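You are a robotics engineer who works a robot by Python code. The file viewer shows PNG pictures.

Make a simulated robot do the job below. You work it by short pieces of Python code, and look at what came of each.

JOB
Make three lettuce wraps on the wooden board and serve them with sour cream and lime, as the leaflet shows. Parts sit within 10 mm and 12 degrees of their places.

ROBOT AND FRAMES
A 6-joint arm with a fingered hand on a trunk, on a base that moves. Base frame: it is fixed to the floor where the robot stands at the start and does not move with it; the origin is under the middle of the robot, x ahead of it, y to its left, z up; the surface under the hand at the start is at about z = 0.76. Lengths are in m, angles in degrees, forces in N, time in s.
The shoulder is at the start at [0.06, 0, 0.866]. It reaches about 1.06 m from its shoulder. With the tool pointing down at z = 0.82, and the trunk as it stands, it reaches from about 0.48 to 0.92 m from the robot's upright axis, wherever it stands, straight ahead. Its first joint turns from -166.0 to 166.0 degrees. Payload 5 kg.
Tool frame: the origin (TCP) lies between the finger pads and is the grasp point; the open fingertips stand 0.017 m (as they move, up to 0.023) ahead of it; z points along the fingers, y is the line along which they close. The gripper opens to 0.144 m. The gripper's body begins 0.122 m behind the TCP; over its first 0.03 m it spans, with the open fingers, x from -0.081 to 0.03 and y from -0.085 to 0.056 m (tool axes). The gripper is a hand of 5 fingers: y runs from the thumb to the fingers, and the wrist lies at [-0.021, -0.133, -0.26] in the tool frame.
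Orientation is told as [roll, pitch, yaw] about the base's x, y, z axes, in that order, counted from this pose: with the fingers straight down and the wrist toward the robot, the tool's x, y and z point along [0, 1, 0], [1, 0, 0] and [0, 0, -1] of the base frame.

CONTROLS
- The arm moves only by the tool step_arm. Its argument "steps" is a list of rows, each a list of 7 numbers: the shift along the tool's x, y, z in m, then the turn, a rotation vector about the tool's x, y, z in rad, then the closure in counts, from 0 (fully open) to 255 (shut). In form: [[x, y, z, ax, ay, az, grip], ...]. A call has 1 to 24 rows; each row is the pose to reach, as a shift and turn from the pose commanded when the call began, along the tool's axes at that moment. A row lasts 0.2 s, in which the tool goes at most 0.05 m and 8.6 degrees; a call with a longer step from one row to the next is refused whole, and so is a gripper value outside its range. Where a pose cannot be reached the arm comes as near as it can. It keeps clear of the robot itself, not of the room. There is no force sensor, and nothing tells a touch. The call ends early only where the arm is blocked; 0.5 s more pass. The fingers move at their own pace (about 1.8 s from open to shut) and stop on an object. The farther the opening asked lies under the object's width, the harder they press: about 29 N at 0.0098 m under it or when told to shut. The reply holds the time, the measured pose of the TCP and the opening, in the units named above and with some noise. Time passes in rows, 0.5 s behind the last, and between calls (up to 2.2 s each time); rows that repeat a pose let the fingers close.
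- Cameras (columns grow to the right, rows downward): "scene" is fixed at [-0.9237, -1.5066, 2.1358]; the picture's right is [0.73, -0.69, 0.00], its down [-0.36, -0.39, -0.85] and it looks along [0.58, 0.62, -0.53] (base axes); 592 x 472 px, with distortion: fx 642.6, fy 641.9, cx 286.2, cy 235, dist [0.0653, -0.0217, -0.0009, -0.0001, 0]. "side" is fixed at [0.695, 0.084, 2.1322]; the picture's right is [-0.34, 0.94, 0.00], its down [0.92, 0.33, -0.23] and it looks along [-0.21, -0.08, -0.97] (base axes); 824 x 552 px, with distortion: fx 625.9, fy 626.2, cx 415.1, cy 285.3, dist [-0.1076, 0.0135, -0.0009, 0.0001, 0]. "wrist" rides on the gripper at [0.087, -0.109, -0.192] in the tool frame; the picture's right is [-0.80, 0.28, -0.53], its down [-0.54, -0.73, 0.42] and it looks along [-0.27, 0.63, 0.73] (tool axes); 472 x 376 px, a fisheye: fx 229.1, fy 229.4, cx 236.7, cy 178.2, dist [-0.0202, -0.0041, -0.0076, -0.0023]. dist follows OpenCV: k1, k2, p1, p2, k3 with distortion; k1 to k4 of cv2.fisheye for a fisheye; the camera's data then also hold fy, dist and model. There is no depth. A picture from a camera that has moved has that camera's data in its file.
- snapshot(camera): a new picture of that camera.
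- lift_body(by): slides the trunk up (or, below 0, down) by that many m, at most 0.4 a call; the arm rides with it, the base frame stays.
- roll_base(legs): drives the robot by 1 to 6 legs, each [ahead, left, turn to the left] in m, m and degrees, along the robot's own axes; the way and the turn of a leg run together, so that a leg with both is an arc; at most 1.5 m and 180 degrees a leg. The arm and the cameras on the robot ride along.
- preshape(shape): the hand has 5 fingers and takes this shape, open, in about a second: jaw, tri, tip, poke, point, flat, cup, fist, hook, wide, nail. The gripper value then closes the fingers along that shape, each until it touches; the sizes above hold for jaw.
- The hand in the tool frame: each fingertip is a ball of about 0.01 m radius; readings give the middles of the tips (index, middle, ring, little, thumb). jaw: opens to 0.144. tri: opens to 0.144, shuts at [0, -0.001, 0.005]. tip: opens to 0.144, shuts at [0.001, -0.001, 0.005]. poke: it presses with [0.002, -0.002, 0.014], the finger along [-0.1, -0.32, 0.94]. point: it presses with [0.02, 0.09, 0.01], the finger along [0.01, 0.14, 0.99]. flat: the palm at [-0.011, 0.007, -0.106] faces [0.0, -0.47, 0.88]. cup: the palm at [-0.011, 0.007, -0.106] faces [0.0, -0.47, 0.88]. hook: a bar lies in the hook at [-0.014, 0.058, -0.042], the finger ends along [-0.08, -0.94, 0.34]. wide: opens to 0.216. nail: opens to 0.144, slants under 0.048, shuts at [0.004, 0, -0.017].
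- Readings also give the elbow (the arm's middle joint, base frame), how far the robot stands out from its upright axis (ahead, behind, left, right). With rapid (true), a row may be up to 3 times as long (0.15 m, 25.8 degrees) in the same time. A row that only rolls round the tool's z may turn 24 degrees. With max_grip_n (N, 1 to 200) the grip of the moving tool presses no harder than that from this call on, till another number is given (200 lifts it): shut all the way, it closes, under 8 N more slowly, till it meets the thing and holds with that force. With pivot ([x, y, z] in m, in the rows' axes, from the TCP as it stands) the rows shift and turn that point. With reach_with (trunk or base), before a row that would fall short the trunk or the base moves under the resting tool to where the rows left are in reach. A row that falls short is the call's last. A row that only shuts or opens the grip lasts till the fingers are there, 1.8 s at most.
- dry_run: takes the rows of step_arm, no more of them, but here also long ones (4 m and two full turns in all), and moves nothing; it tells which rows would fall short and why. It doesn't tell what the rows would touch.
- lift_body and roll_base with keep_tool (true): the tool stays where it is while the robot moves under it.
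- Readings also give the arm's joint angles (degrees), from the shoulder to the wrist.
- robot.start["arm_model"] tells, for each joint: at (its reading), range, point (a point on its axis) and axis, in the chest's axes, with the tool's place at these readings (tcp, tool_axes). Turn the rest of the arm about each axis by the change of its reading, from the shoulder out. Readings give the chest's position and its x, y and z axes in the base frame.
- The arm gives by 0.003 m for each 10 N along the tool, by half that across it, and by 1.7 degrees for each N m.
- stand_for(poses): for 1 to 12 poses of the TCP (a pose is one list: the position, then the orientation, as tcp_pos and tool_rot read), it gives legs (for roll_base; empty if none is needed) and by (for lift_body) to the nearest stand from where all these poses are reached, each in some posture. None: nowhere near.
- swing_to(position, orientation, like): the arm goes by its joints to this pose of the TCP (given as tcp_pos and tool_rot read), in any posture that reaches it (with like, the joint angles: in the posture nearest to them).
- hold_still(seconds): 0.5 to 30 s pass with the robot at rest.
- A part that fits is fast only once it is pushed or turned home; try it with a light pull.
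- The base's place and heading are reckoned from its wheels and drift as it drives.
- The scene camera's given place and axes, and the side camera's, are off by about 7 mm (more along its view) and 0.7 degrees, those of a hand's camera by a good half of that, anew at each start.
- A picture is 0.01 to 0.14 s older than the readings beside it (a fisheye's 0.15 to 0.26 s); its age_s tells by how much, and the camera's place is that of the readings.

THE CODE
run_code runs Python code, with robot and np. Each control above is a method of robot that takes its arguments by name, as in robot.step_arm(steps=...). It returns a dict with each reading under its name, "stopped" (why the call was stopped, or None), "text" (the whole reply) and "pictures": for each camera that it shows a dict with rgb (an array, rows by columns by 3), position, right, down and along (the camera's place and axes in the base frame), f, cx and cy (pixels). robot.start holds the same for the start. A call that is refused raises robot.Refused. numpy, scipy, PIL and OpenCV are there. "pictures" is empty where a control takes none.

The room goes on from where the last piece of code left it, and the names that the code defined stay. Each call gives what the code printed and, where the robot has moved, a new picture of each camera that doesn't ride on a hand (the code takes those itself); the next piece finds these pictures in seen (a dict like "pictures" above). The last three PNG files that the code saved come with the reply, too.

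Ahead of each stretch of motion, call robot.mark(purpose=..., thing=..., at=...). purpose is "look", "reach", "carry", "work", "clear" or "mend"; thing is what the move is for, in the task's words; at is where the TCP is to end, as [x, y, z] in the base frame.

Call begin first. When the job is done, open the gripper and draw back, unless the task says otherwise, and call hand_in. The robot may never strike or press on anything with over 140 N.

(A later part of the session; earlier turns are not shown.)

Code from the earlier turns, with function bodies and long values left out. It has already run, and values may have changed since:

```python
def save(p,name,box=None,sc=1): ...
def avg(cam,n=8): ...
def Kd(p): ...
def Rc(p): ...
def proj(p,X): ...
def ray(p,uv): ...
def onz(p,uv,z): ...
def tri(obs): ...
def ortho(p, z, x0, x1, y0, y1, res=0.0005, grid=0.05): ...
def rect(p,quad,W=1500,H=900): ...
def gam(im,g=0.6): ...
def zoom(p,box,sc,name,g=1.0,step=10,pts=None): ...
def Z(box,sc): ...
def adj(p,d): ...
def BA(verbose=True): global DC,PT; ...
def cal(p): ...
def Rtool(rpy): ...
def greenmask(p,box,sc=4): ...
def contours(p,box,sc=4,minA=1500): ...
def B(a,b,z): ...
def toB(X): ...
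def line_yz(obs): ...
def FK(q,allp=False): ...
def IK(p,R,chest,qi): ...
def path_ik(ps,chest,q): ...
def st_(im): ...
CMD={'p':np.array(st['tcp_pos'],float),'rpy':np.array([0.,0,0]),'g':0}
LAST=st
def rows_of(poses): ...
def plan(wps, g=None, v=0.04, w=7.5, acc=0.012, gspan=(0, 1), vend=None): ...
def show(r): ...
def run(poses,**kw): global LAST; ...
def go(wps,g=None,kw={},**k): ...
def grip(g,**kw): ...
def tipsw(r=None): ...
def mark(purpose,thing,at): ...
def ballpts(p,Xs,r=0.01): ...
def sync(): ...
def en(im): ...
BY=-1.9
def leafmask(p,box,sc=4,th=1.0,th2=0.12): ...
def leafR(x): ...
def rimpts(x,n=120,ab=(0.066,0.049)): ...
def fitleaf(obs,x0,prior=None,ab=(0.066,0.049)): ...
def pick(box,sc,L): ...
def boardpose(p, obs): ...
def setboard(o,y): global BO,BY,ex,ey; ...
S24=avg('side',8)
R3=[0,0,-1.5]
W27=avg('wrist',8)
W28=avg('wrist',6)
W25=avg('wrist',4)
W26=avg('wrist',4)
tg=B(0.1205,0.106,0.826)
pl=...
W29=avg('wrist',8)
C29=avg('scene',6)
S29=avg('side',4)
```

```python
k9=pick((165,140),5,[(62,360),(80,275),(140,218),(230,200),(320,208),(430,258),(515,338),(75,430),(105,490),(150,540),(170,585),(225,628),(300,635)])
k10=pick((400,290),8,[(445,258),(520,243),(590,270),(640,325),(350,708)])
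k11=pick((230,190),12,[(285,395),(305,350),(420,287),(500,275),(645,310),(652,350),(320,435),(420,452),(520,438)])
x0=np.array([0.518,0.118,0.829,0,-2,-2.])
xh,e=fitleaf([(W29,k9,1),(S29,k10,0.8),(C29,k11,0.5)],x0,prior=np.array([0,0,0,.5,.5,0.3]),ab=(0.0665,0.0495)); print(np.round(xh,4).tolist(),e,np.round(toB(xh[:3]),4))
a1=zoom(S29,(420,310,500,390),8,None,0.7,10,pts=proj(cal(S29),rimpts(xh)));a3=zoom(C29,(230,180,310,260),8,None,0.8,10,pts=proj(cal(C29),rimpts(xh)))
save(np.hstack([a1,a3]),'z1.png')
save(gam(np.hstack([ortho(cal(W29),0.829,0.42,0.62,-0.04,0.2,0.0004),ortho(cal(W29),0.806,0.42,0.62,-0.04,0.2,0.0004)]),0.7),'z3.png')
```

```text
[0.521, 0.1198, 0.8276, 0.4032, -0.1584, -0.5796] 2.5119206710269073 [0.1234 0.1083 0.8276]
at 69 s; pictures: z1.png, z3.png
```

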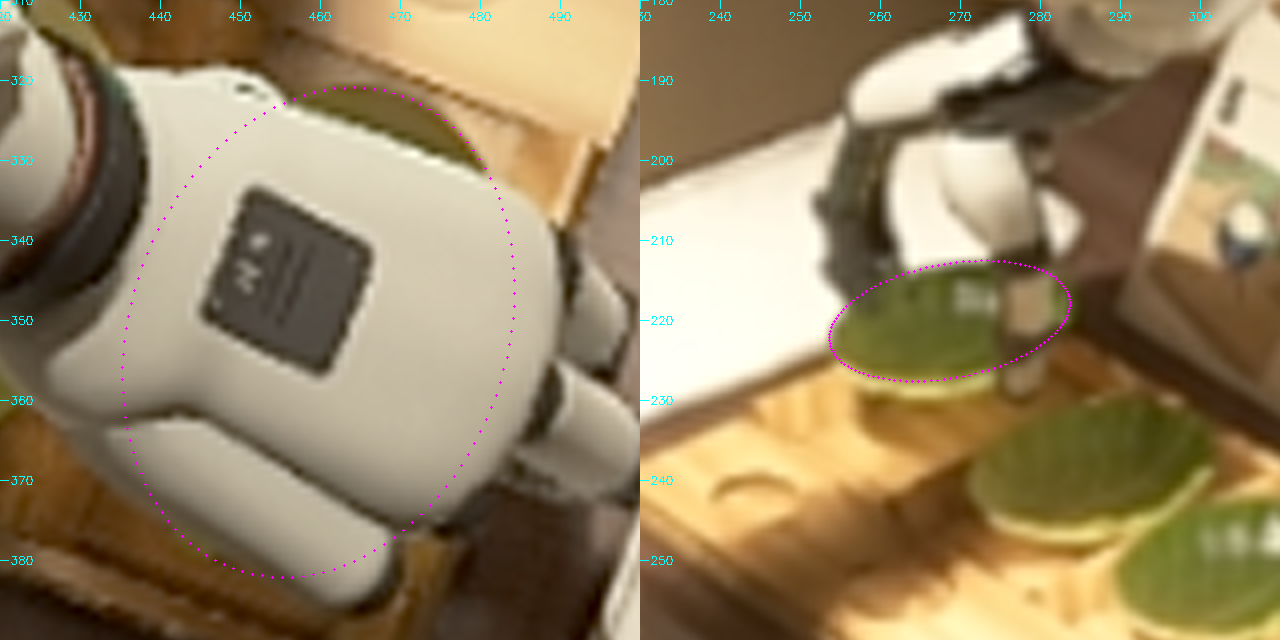

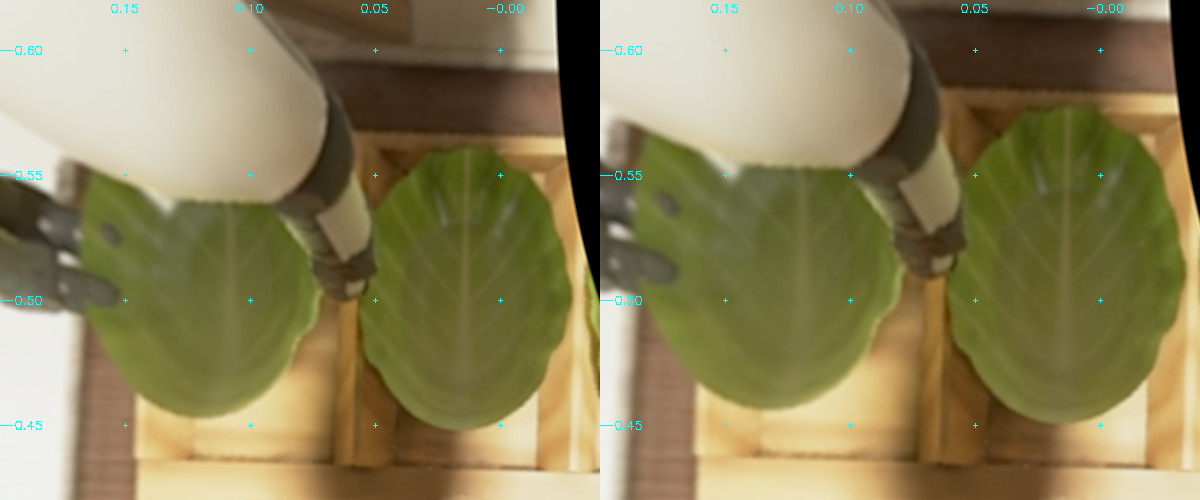

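```python
sync()
tg=B(0.119,0.1055,0.8098); RP=[0,2,BY+89]
mark('carry','lettuce leaf',tg)
go([(tg,RP)],v=0.01,acc=0.005,vend=0.003); print(np.round(toB(tipsw()),4))
mark('clear','lettuce leaf',tg+[0,0,0.04])
run([(tg,RP,g) for g in (106,98,90,84)]); print(np.round(toB(tipsw()),4))
W30=avg('wrist',5)
save(np.hstack([zoom(p,(150,140,290,320),5,None,0.7,20) for p in (W29,W30)]),'z1.png')
save(gam(ortho(cal(S24),0.772,0.30,0.60,-0.43,-0.19,0.00028),1.1),'z2.png')
```

```text
t 69.8 stop None tcp [0.5161, 0.1186, 0.8093] [0.2, 1.7, 87.3] err mm [-0.4  1.4 -0.5] open 0.0819 q [1.0, 7.2, 0.0, 107.8, 14.8, 81.7, -127.1] chest [0.0015, 0.0008, 0.8653]
[[0.1078 0.1573 0.8021]
 [0.132  0.1558 0.8021]
 [0.1535 0.1012 0.8965]
 [0.1697 0.0993 0.9051]
 [0.1187 0.0544 0.8067]]
t 71.7 stop None tcp [0.5161, 0.1183, 0.8088] [0.2, 1.8, 87.3] err mm [-0.4  1.1 -1. ] open 0.0984 q [1.0, 7.1, 0.0, 107.8, 14.8, 81.6, -127.1] chest [0.0015, 0.0008, 0.8653]
[[0.106  0.1645 0.801 ]
 [0.1316 0.1651 0.8023]
 [0.153  0.0999 0.8904]
 [0.1702 0.0982 0.8976]
 [0.1171 0.0471 0.8059]]
at 72 s; pictures: scene, side, z1.png, z2.png
```

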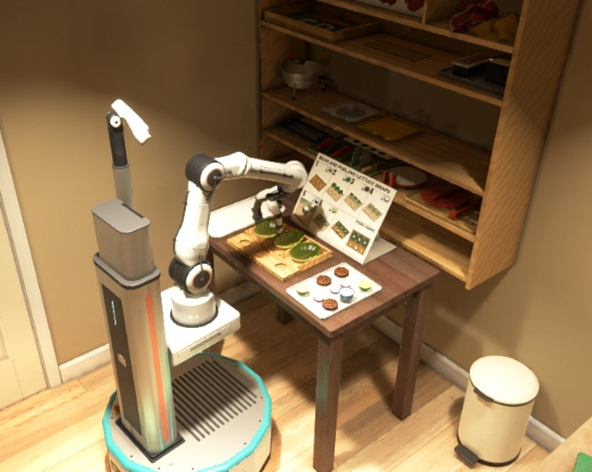

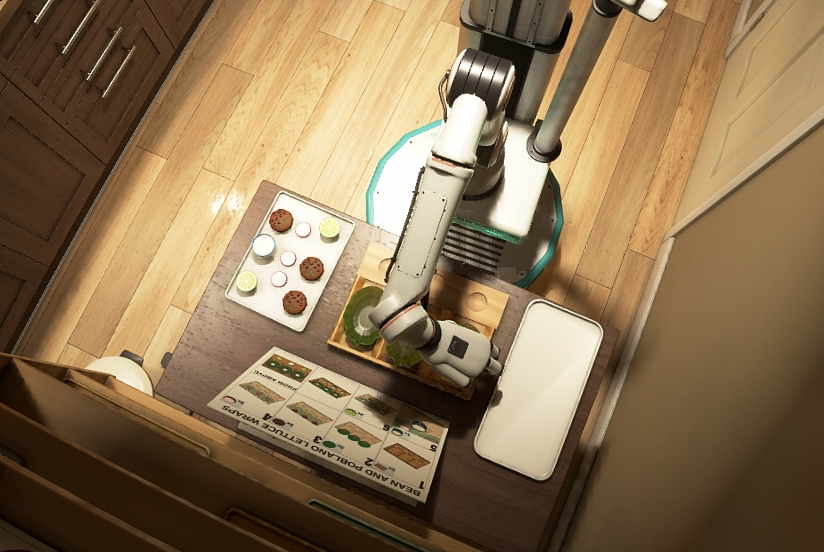

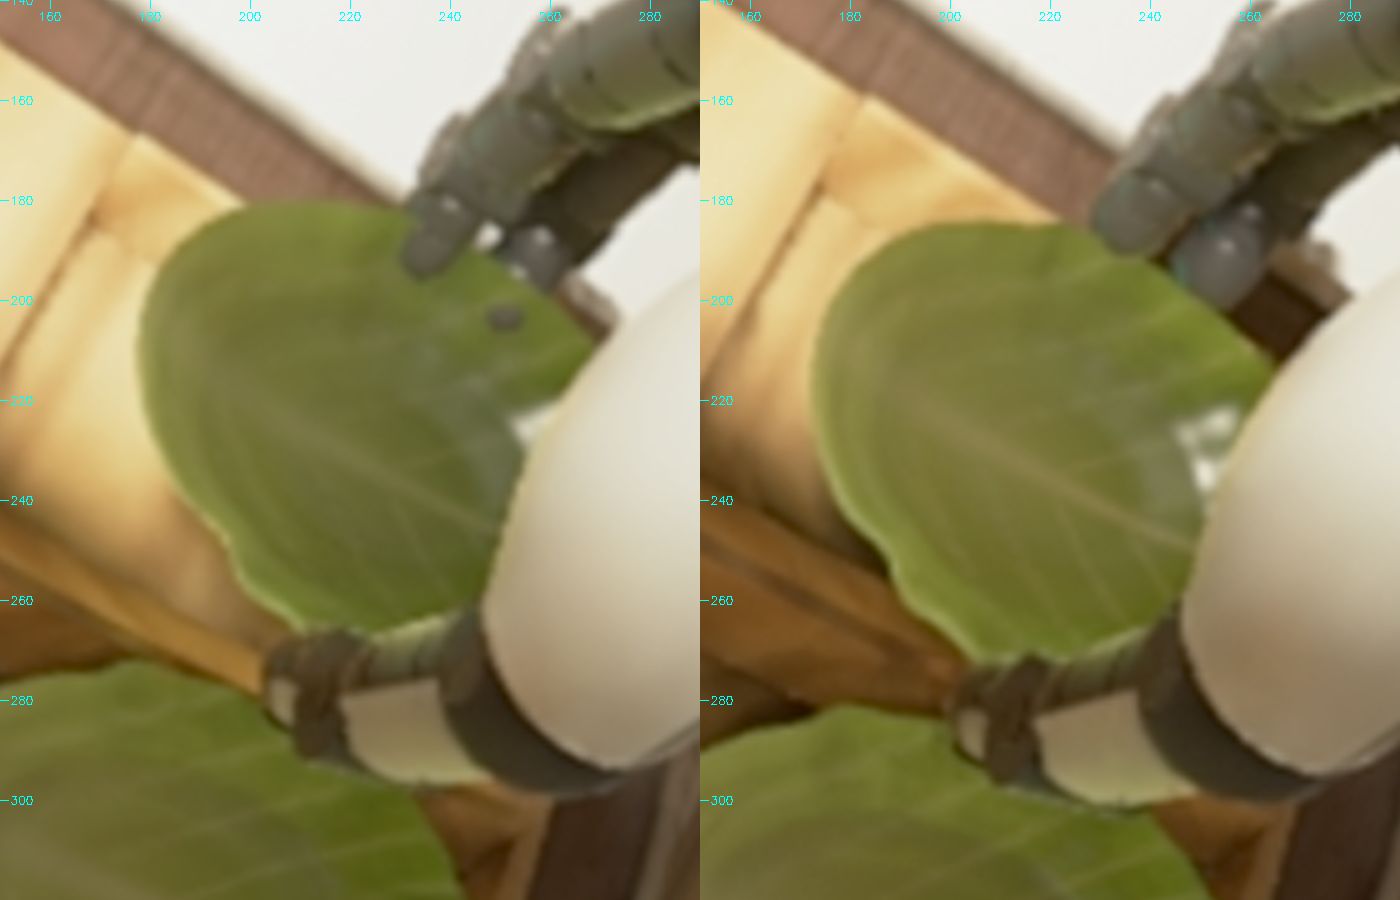

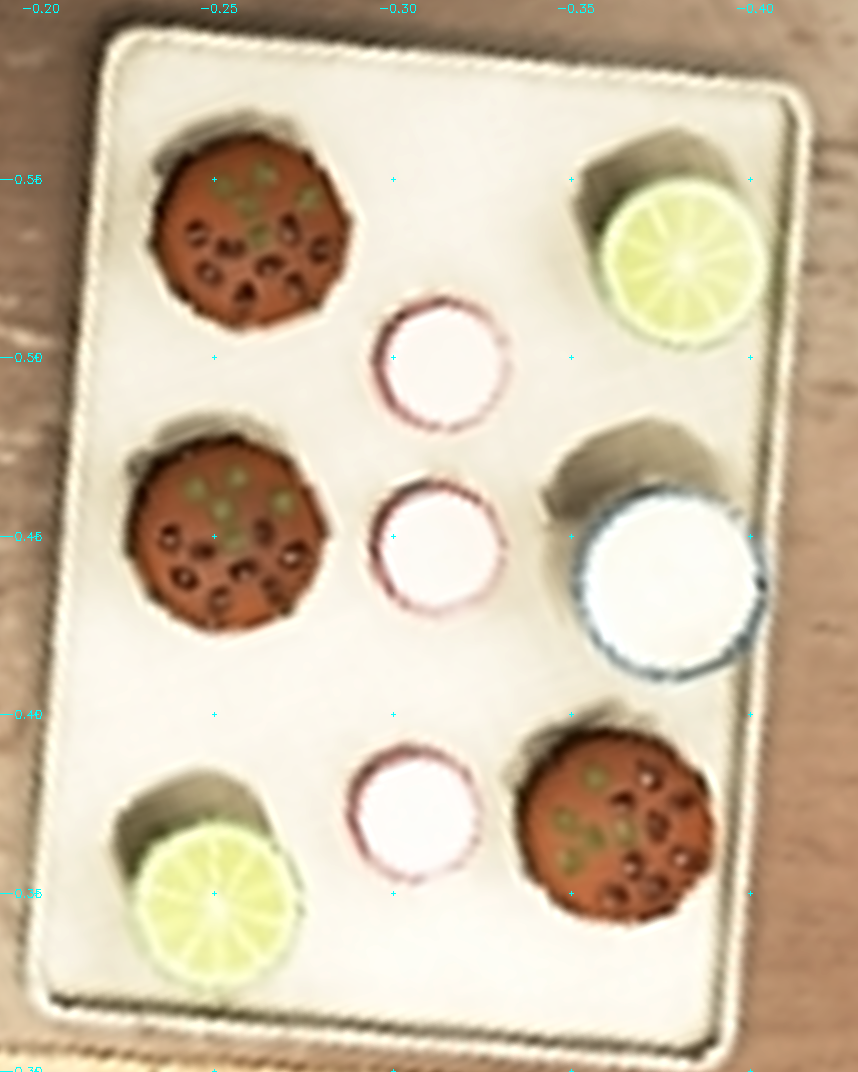

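```python
sync()
PA=np.array([0.5345,-0.2594,0.779]); RA=[0,0,-47]
mark('reach','bean patty',PA)
pl=plan([(CMD['p']+[0,0,0.028],[0,1.5,85]),((0.515,-0.04,0.865),[0,0,30]),((0.53,-0.23,0.84),[0,0,-38]),(PA+[0,0,0.032],RA)],g=145,v=0.042,w=8,acc=0.012,vend=0.008,gspan=(0.2,0.8))
print(len(pl),robot.dry_run(steps=rows_of(pl))['text'])
run(pl); print(np.round(tipsw(),4),LAST['fingertips'])
W31=avg('wrist',10); S31=avg('side',8)
zoom(W31,(100,100,400,376),4,'z1.png',1.1,20);
save(gam(ortho(cal(S31),0.796,0.35,0.62,-0.17,0.2,0.0003),0.9),'z2.png')
save(gam(np.hstack([ortho(cal(p),0.772,0.40,0.61,-0.43,-0.19,0.0004) for p in (S24,W31)]),1.1),'z3.png')
```

```text
21 every row is in reach
fingertips at the last pose, as now bent (base frame): [[0.583, -0.294, 0.807], [0.565, -0.312, 0.808], [0.502, -0.277, 0.894], [0.488, -0.287, 0.901], [0.493, -0.216, 0.808]]
t 77.1 stop None tcp [0.5343, -0.2612, 0.8137] [0.0, -0.2, -47.1] err mm [-0.2 -1.8  2.7] open 0.0619 q [25.6, -2.8, 0.0, 119.3, -34.7, 35.7, 30.6] chest [0.0013, 0.0002, 0.8653]
[[ 0.5712 -0.2829  0.8079]
 [ 0.5533 -0.2998  0.8092]
 [ 0.5014 -0.2771  0.892 ]
 [ 0.4888 -0.287   0.9005]
 [ 0.5044 -0.2291  0.8099]] [[0.0122, 0.041, 0.0059], [-0.0123, 0.0412, 0.0046], [-0.0349, -0.0105, -0.0783], [-0.0509, -0.0118, -0.0868], [-0.0001, -0.0439, 0.0036]]
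at 77 s; pictures: scene, side, z1.png, z2.png, z3.png
```

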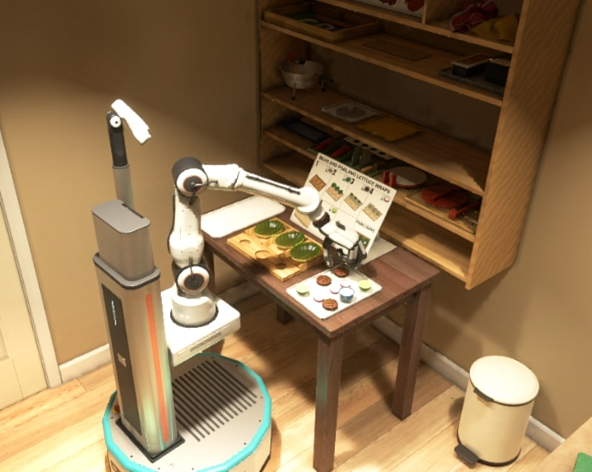

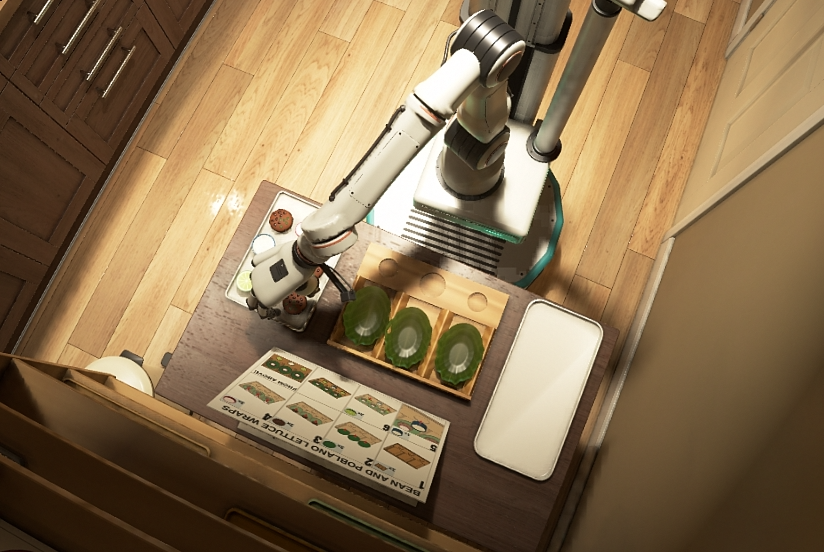

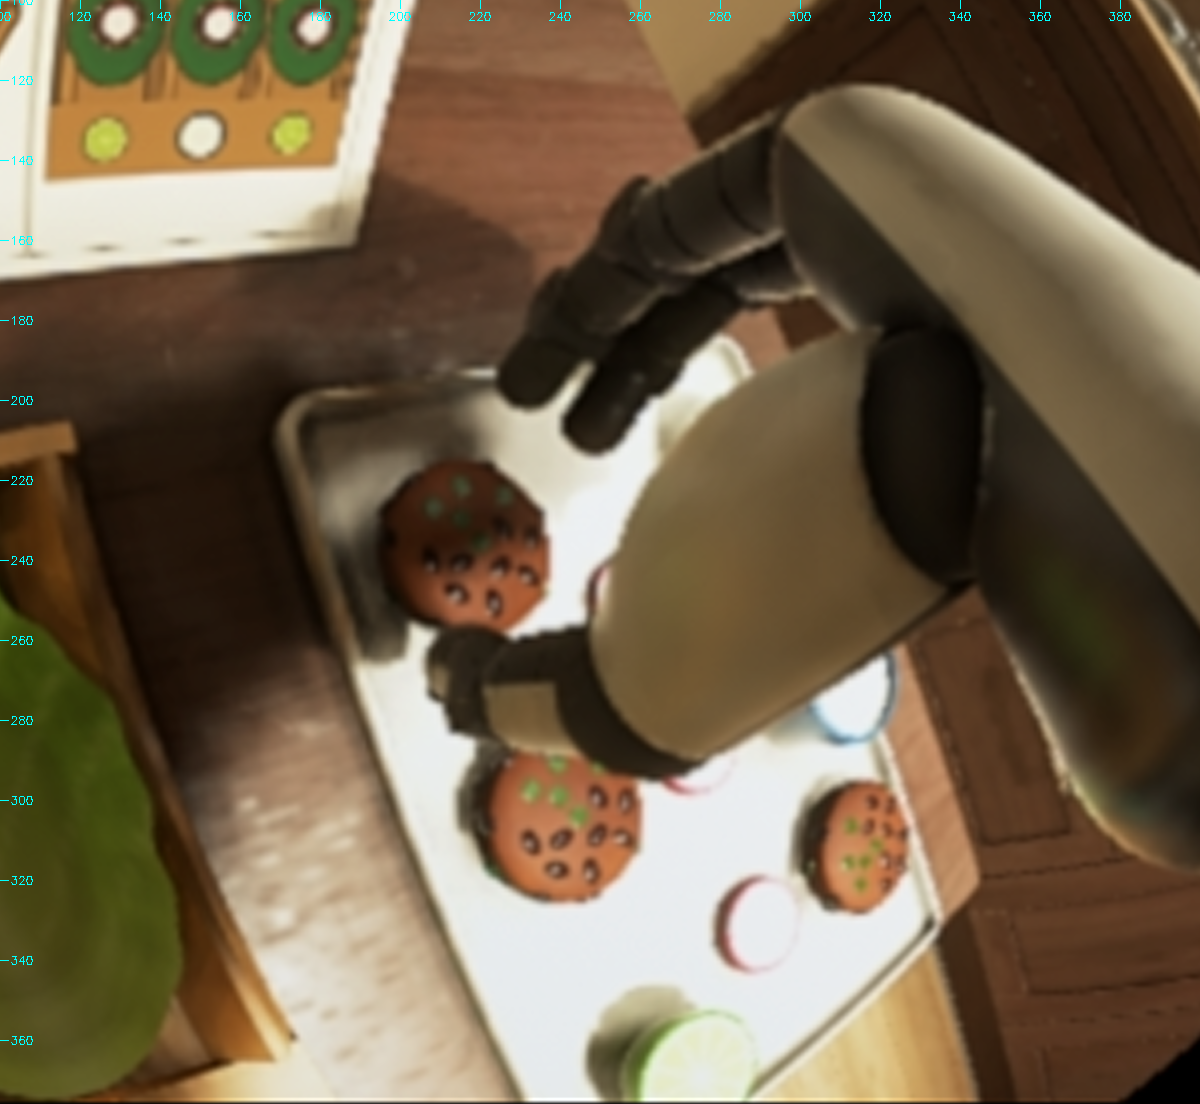

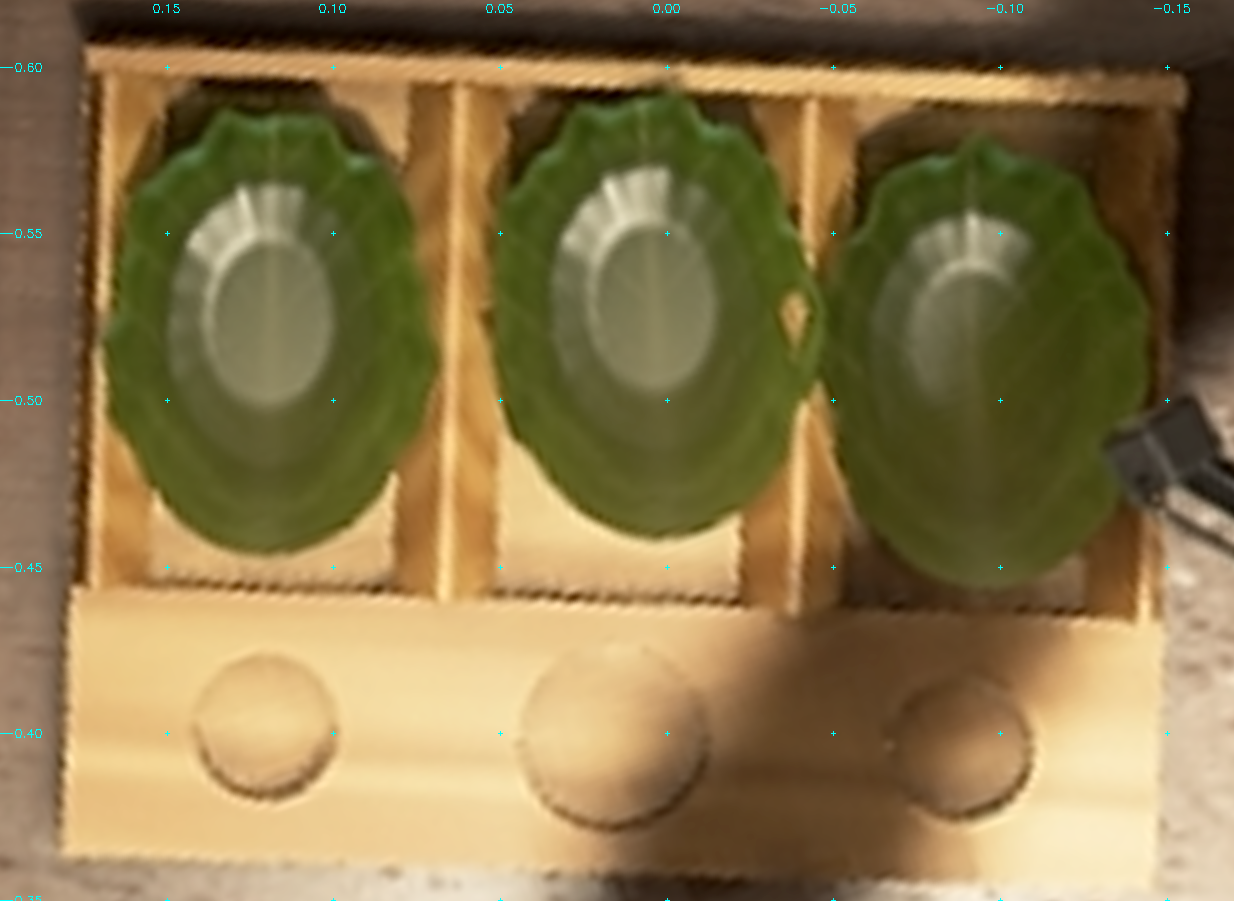

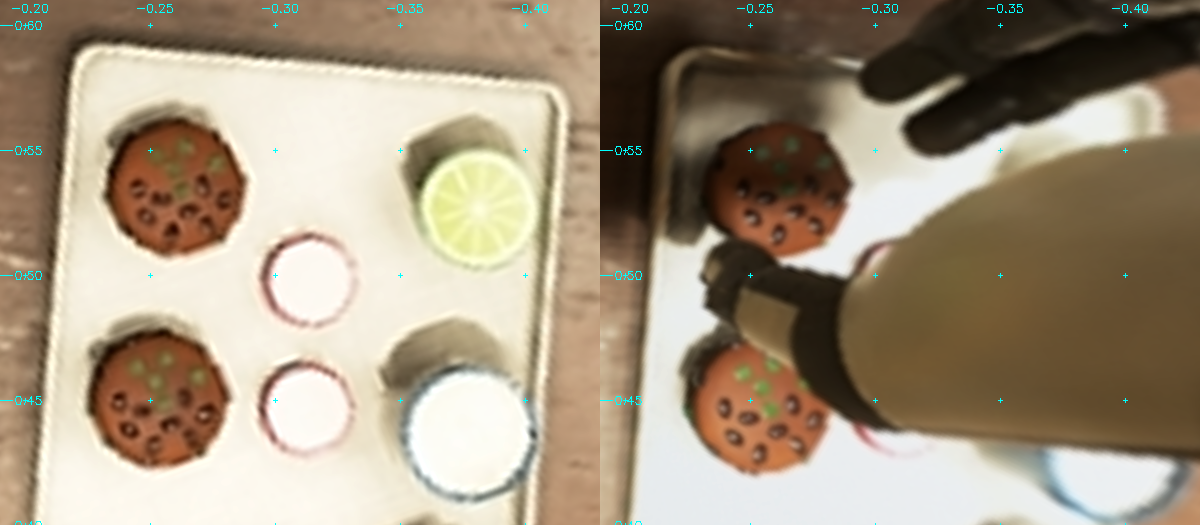

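```python
sync()
PA=np.array([0.534,-0.2598,0.7792]); RA=[0,-1,-48]
go([(PA,RA)],v=0.015,acc=0.006,vend=0.003); print(np.round(tipsw(),4))
W32=avg('wrist',4)
if abs(LAST['tcp_pos'][2]-PA[2])<0.002:
    grip(200,max_grip_n=4); print(np.round(tipsw(),4),LAST['fingertips'])
W33=avg('wrist',4)
save(np.hstack([zoom(p,(175,160,295,300),6,None,0.7,20) for p in (W32,W33)]),'z1.png')
```

```text
t 78.8 stop None tcp [0.5338, -0.2593, 0.783] [0.1, -0.6, -47.8] err mm [-0.2  0.5  3.8] open 0.0618 q [25.2, -1.0, 0.0, 122.2, -39.2, 31.1, 38.9] chest [-0.0003, -0.0006, 0.8663]
[[ 0.5704 -0.2815  0.7776]
 [ 0.5524 -0.2981  0.7788]
 [ 0.5002 -0.2744  0.8611]
 [ 0.4874 -0.2842  0.8696]
 [ 0.5048 -0.2295  0.7788]]
at 79 s; pictures: scene, side, z1.png
```

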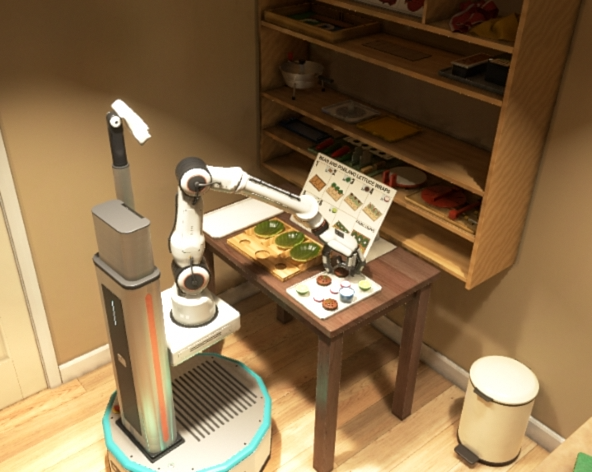

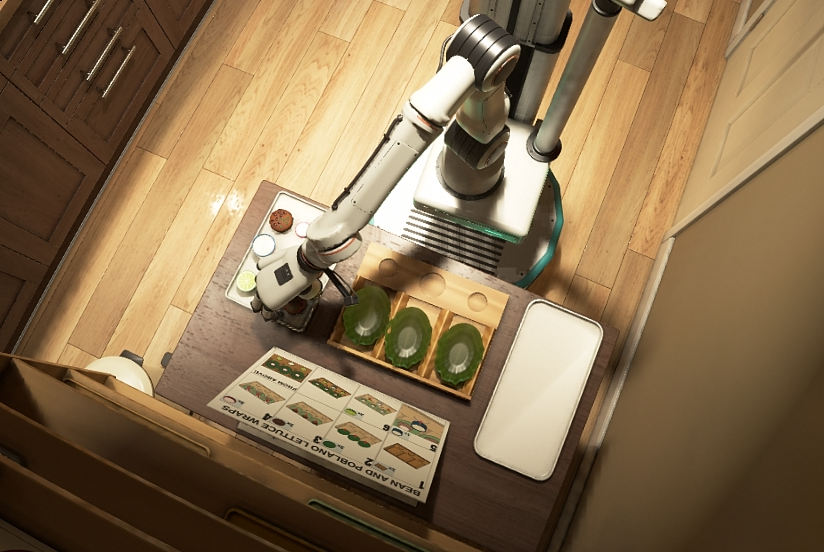

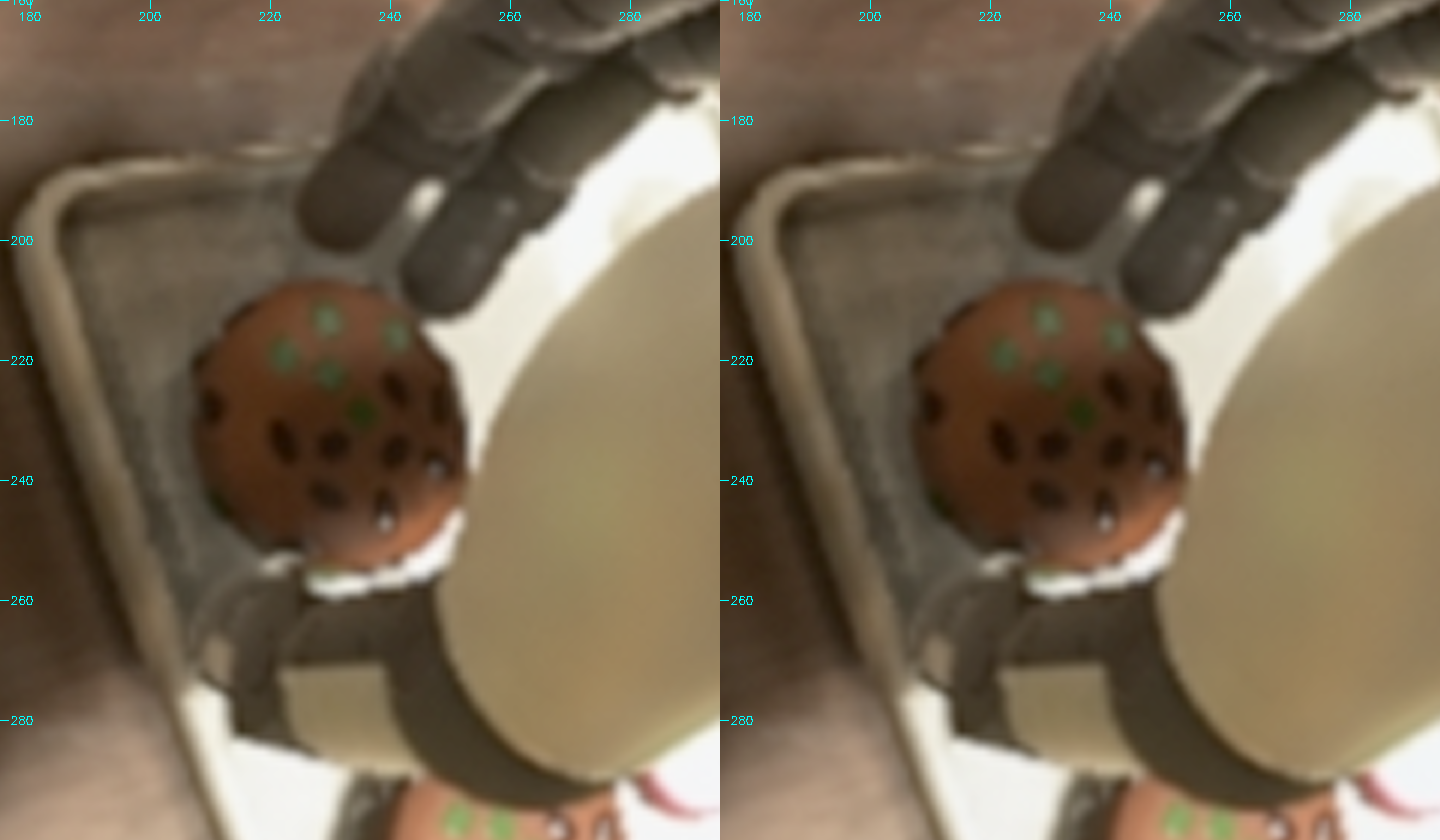

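```python
print(LAST['text'])
W33=avg('wrist',10); C33=avg('scene',10)
for i,z in enumerate((0.768,0.776)):
    ims=[ortho(cal(p),z,0.46,0.61,-0.33,-0.19,0.0003) for p in (S24,W31,W33)]
    save(gam(np.hstack(ims),0.8),'z%d.png'%(i+1))
zoom(C33,(310,240,380,300),14,'z3.png',0.9,10,pts=ballpts(cal(C33),tipsw()[[0,1,4]]));
```

```text
time_s: 78.8
tcp_pos: [0.5338, -0.2593, 0.783]
tool_rot: [0.1, -0.6, -47.8]
opening: 0.0618
shape: tri
fingertips: [[0.0122, 0.041, 0.0059], [-0.0123, 0.0412, 0.0046], [-0.0349, -0.0105, -0.0783], [-0.0509, -0.0118, -0.0868], [-0.0015, -0.0416, 0.0038]]
joint angles: [25.2, -1.0, 0.0, 122.2, -39.2, 31.1, 38.9]
elbow: [0.0886, -0.0161, 1.2213]
joints allow a turn about the tool's z of: [200.0, 0.0]
trunk travel left (down, up): [-0.275, 0.315]
robot x, y, heading: [-0.0013, 0.0018, 0.1]
stands out: [0.604, 0.319, 0.319, 0.342]
chest position: [-0.0003, -0.0006, 0.8663]
chest axes: [[1.0, -0.0001, -0.0002], [0.0001, 1.0, 0.0001], [0.0002, -0.0001, 1.0]]
at 79 s; pictures: z1.png, z2.png, z3.png
```

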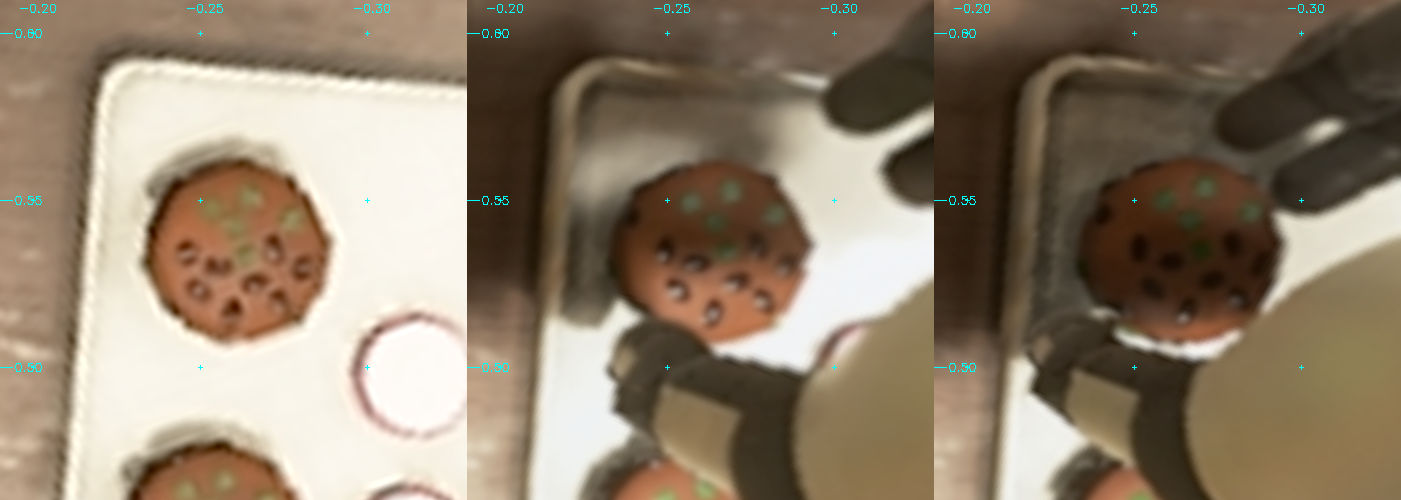

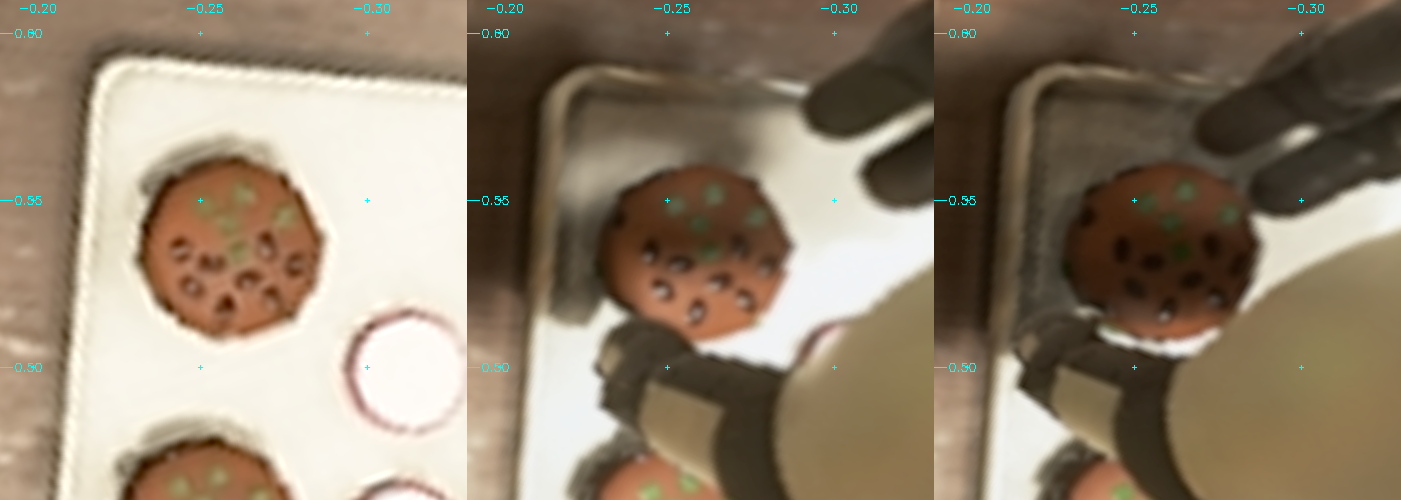

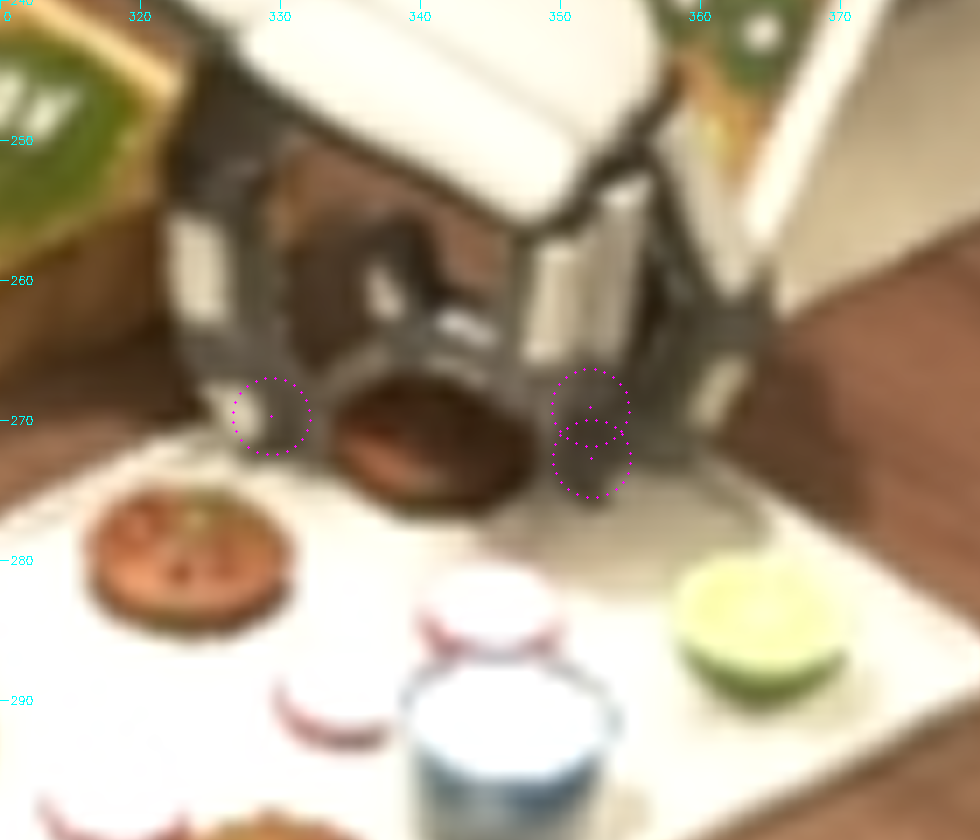

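```python
mark('reach','bean patty',(0.5345,-0.2622,0.7792))
PA=np.array([0.5345,-0.2622,0.7792]); RA=[0,-1,-45.5]
run([((PA+CMD['p'])/2+[0,0,0.001],[0,-1,-47],152),(PA+[0,0,0.0005],RA,158),(PA,RA,158)]); print(np.round(tipsw(),4),LAST['fingertips'])
W32=avg('wrist',4)
if abs(LAST['tcp_pos'][2]-PA[2])<0.002:
    grip(200,max_grip_n=4); print(np.round(tipsw(),4),LAST['fingertips'])
W33=avg('wrist',4)
save(np.hstack([zoom(p,(175,160,295,300),6,None,0.7,20) for p in (W32,W33)]),'z1.png')
```

```text
t 79.9 stop None tcp [0.5335, -0.2594, 0.7813] [0.2, -0.4, -45.5] err mm [-1.   2.8  2.1] open 0.0581 q [26.2, -0.9, 0.0, 122.1, -34.7, 29.7, 32.9] chest [-0.0003, -0.0003, 0.8662]
[[ 0.5687 -0.2785  0.7751]
 [ 0.5519 -0.2951  0.7766]
 [ 0.5009 -0.2776  0.8674]
 [ 0.4885 -0.2881  0.8748]
 [ 0.5061 -0.2301  0.7765]] [[0.0117, 0.0383, 0.0065], [-0.0119, 0.0383, 0.0049], [-0.0357, -0.0093, -0.0863], [-0.0519, -0.0104, -0.0938], [0.001, -0.0401, 0.0045]]
at 80 s; pictures: scene, side, z1.png
```

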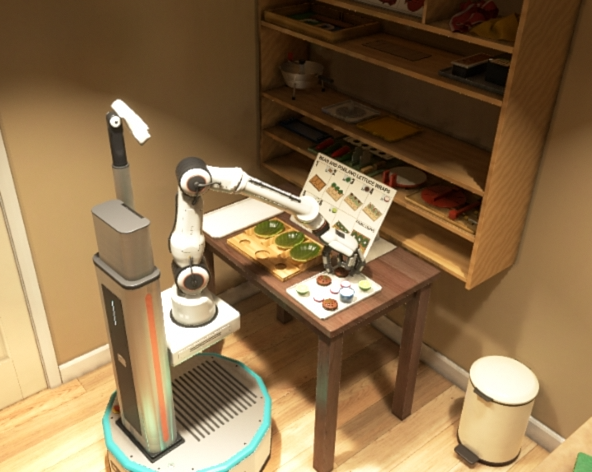

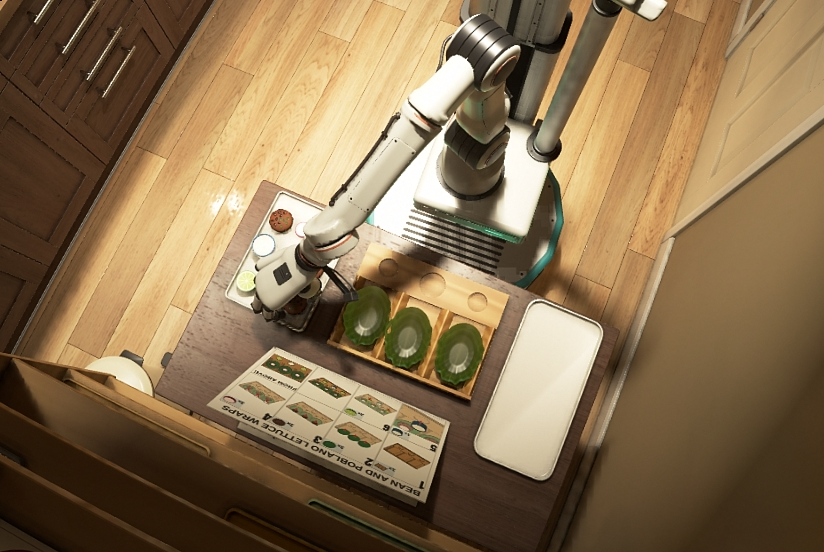

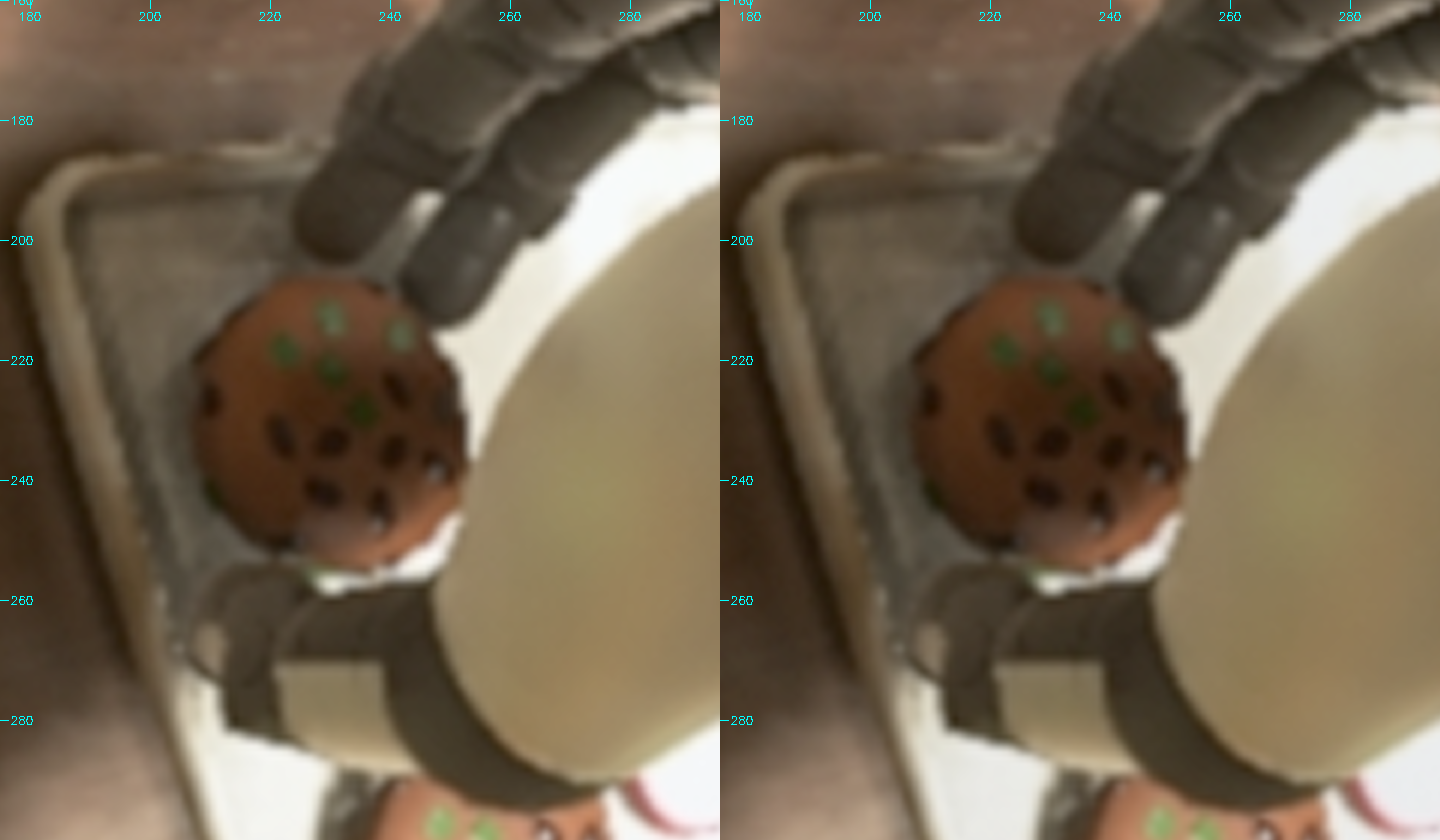

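```python
grip(200,max_grip_n=5); print(np.round(tipsw(),4),LAST['fingertips'])
W33=avg('wrist',4)
save(np.hstack([zoom(p,(175,160,295,300),6,None,0.7,20) for p in (W32,W33)]),'z1.png')
```

```text
t 80.6 stop None tcp [0.5332, -0.2594, 0.7813] [0.1, -0.2, -45.4] err mm [-1.3  2.8  2.1] open 0.0527 q [26.3, -0.9, 0.0, 122.0, -34.5, 29.7, 32.6] chest [-0.0004, -0.0003, 0.8662]
[[ 0.5667 -0.2751  0.7765]
 [ 0.5497 -0.2923  0.7771]
 [ 0.5021 -0.2782  0.8706]
 [ 0.49   -0.2896  0.8791]
 [ 0.5079 -0.2322  0.7776]] [[0.0128, 0.0347, 0.0049], [-0.0113, 0.035, 0.0043], [-0.0352, -0.0081, -0.0894], [-0.0518, -0.0085, -0.0979], [0.0011, -0.0371, 0.0036]]
at 81 s; pictures: scene, side, z1.png
```

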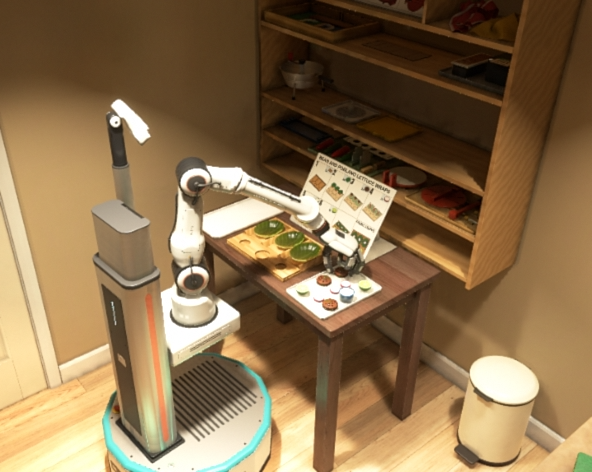

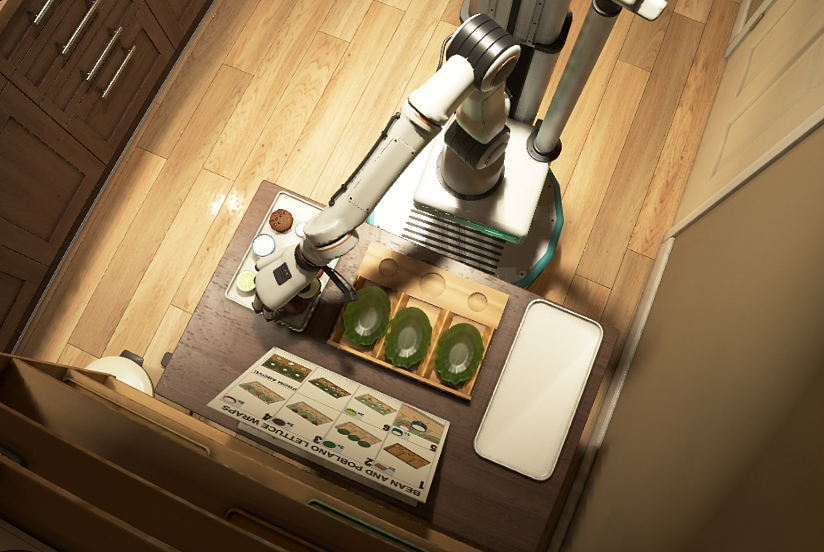

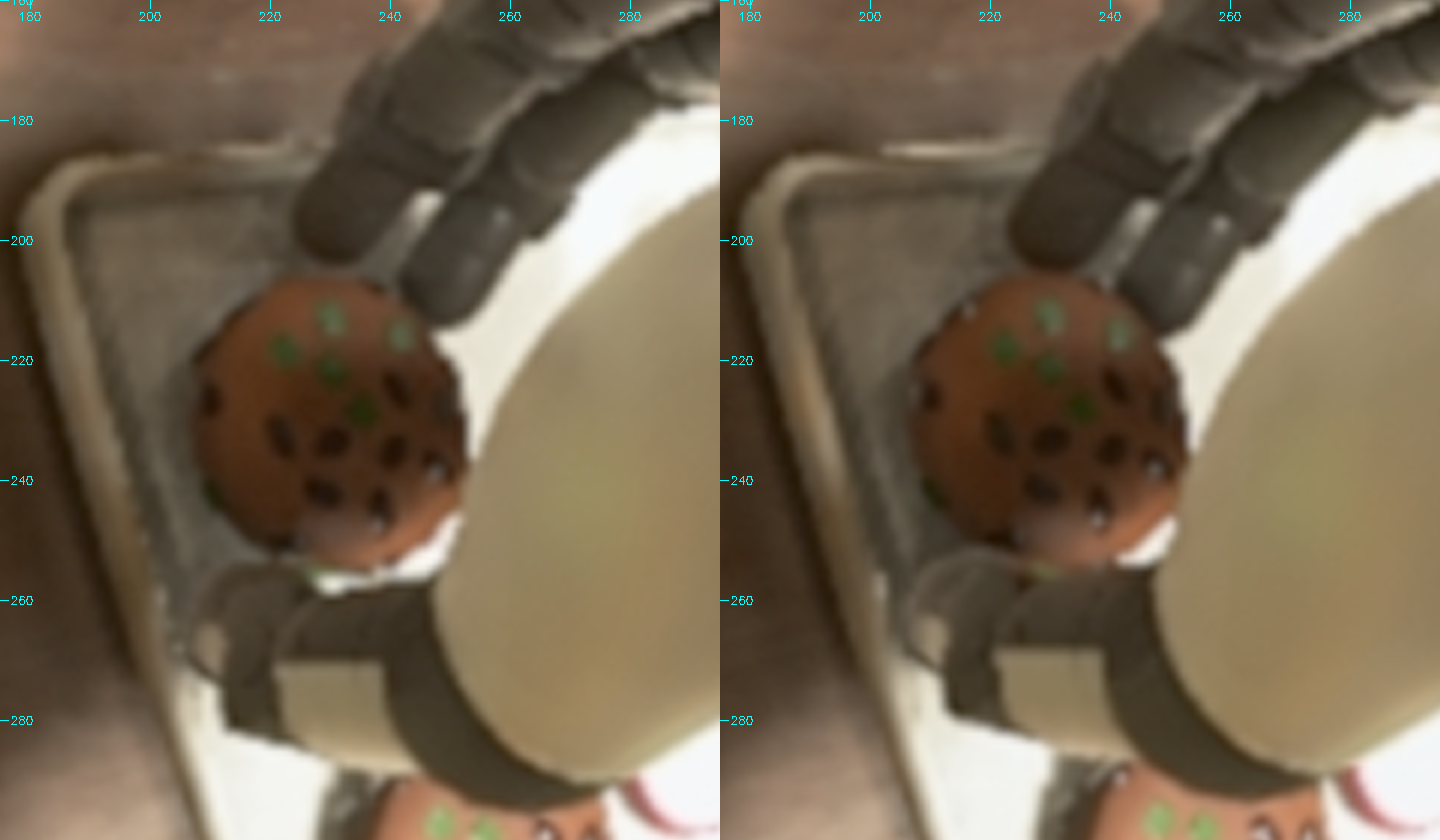

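```python
mark('carry','bean patty',B(0.123,0,0.795))
go([((0.5335,-0.2605,0.812),RA)],v=0.012,acc=0.003,vend=0.008); print(np.round(tipsw(),4),LAST['fingertips'])
W34=avg('wrist',6); C34=avg('scene',8)
save(np.hstack([zoom(p,(175,160,295,300),6,None,0.7,20) for p in (W33,W34)]),'z1.png')
zoom(C34,(310,235,380,295),14,'z3.png',0.9,10,pts=ballpts(cal(C34),tipsw()[[0,1,4]]));
```

```text
t 82.1 stop None tcp [0.5321, -0.2593, 0.8103] [-0.1, -1.0, -45.4] err mm [-1.4  1.2 -1.7] open 0.0475 q [26.0, -3.4, 0.0, 120.6, -33.7, 33.4, 29.4] chest [0.0001, -0.0006, 0.8661]
[[ 0.564  -0.2748  0.8044]
 [ 0.5478 -0.2917  0.8044]
 [ 0.5013 -0.2779  0.9017]
 [ 0.4882 -0.2883  0.9081]
 [ 0.5076 -0.2343  0.8053]] [[0.0118, 0.0333, 0.0065], [-0.0116, 0.034, 0.0065], [-0.0352, -0.0068, -0.0915], [-0.0518, -0.0085, -0.0979], [0.0001, -0.0351, 0.0044]]
at 82 s; pictures: scene, side, z1.png, z3.png
```

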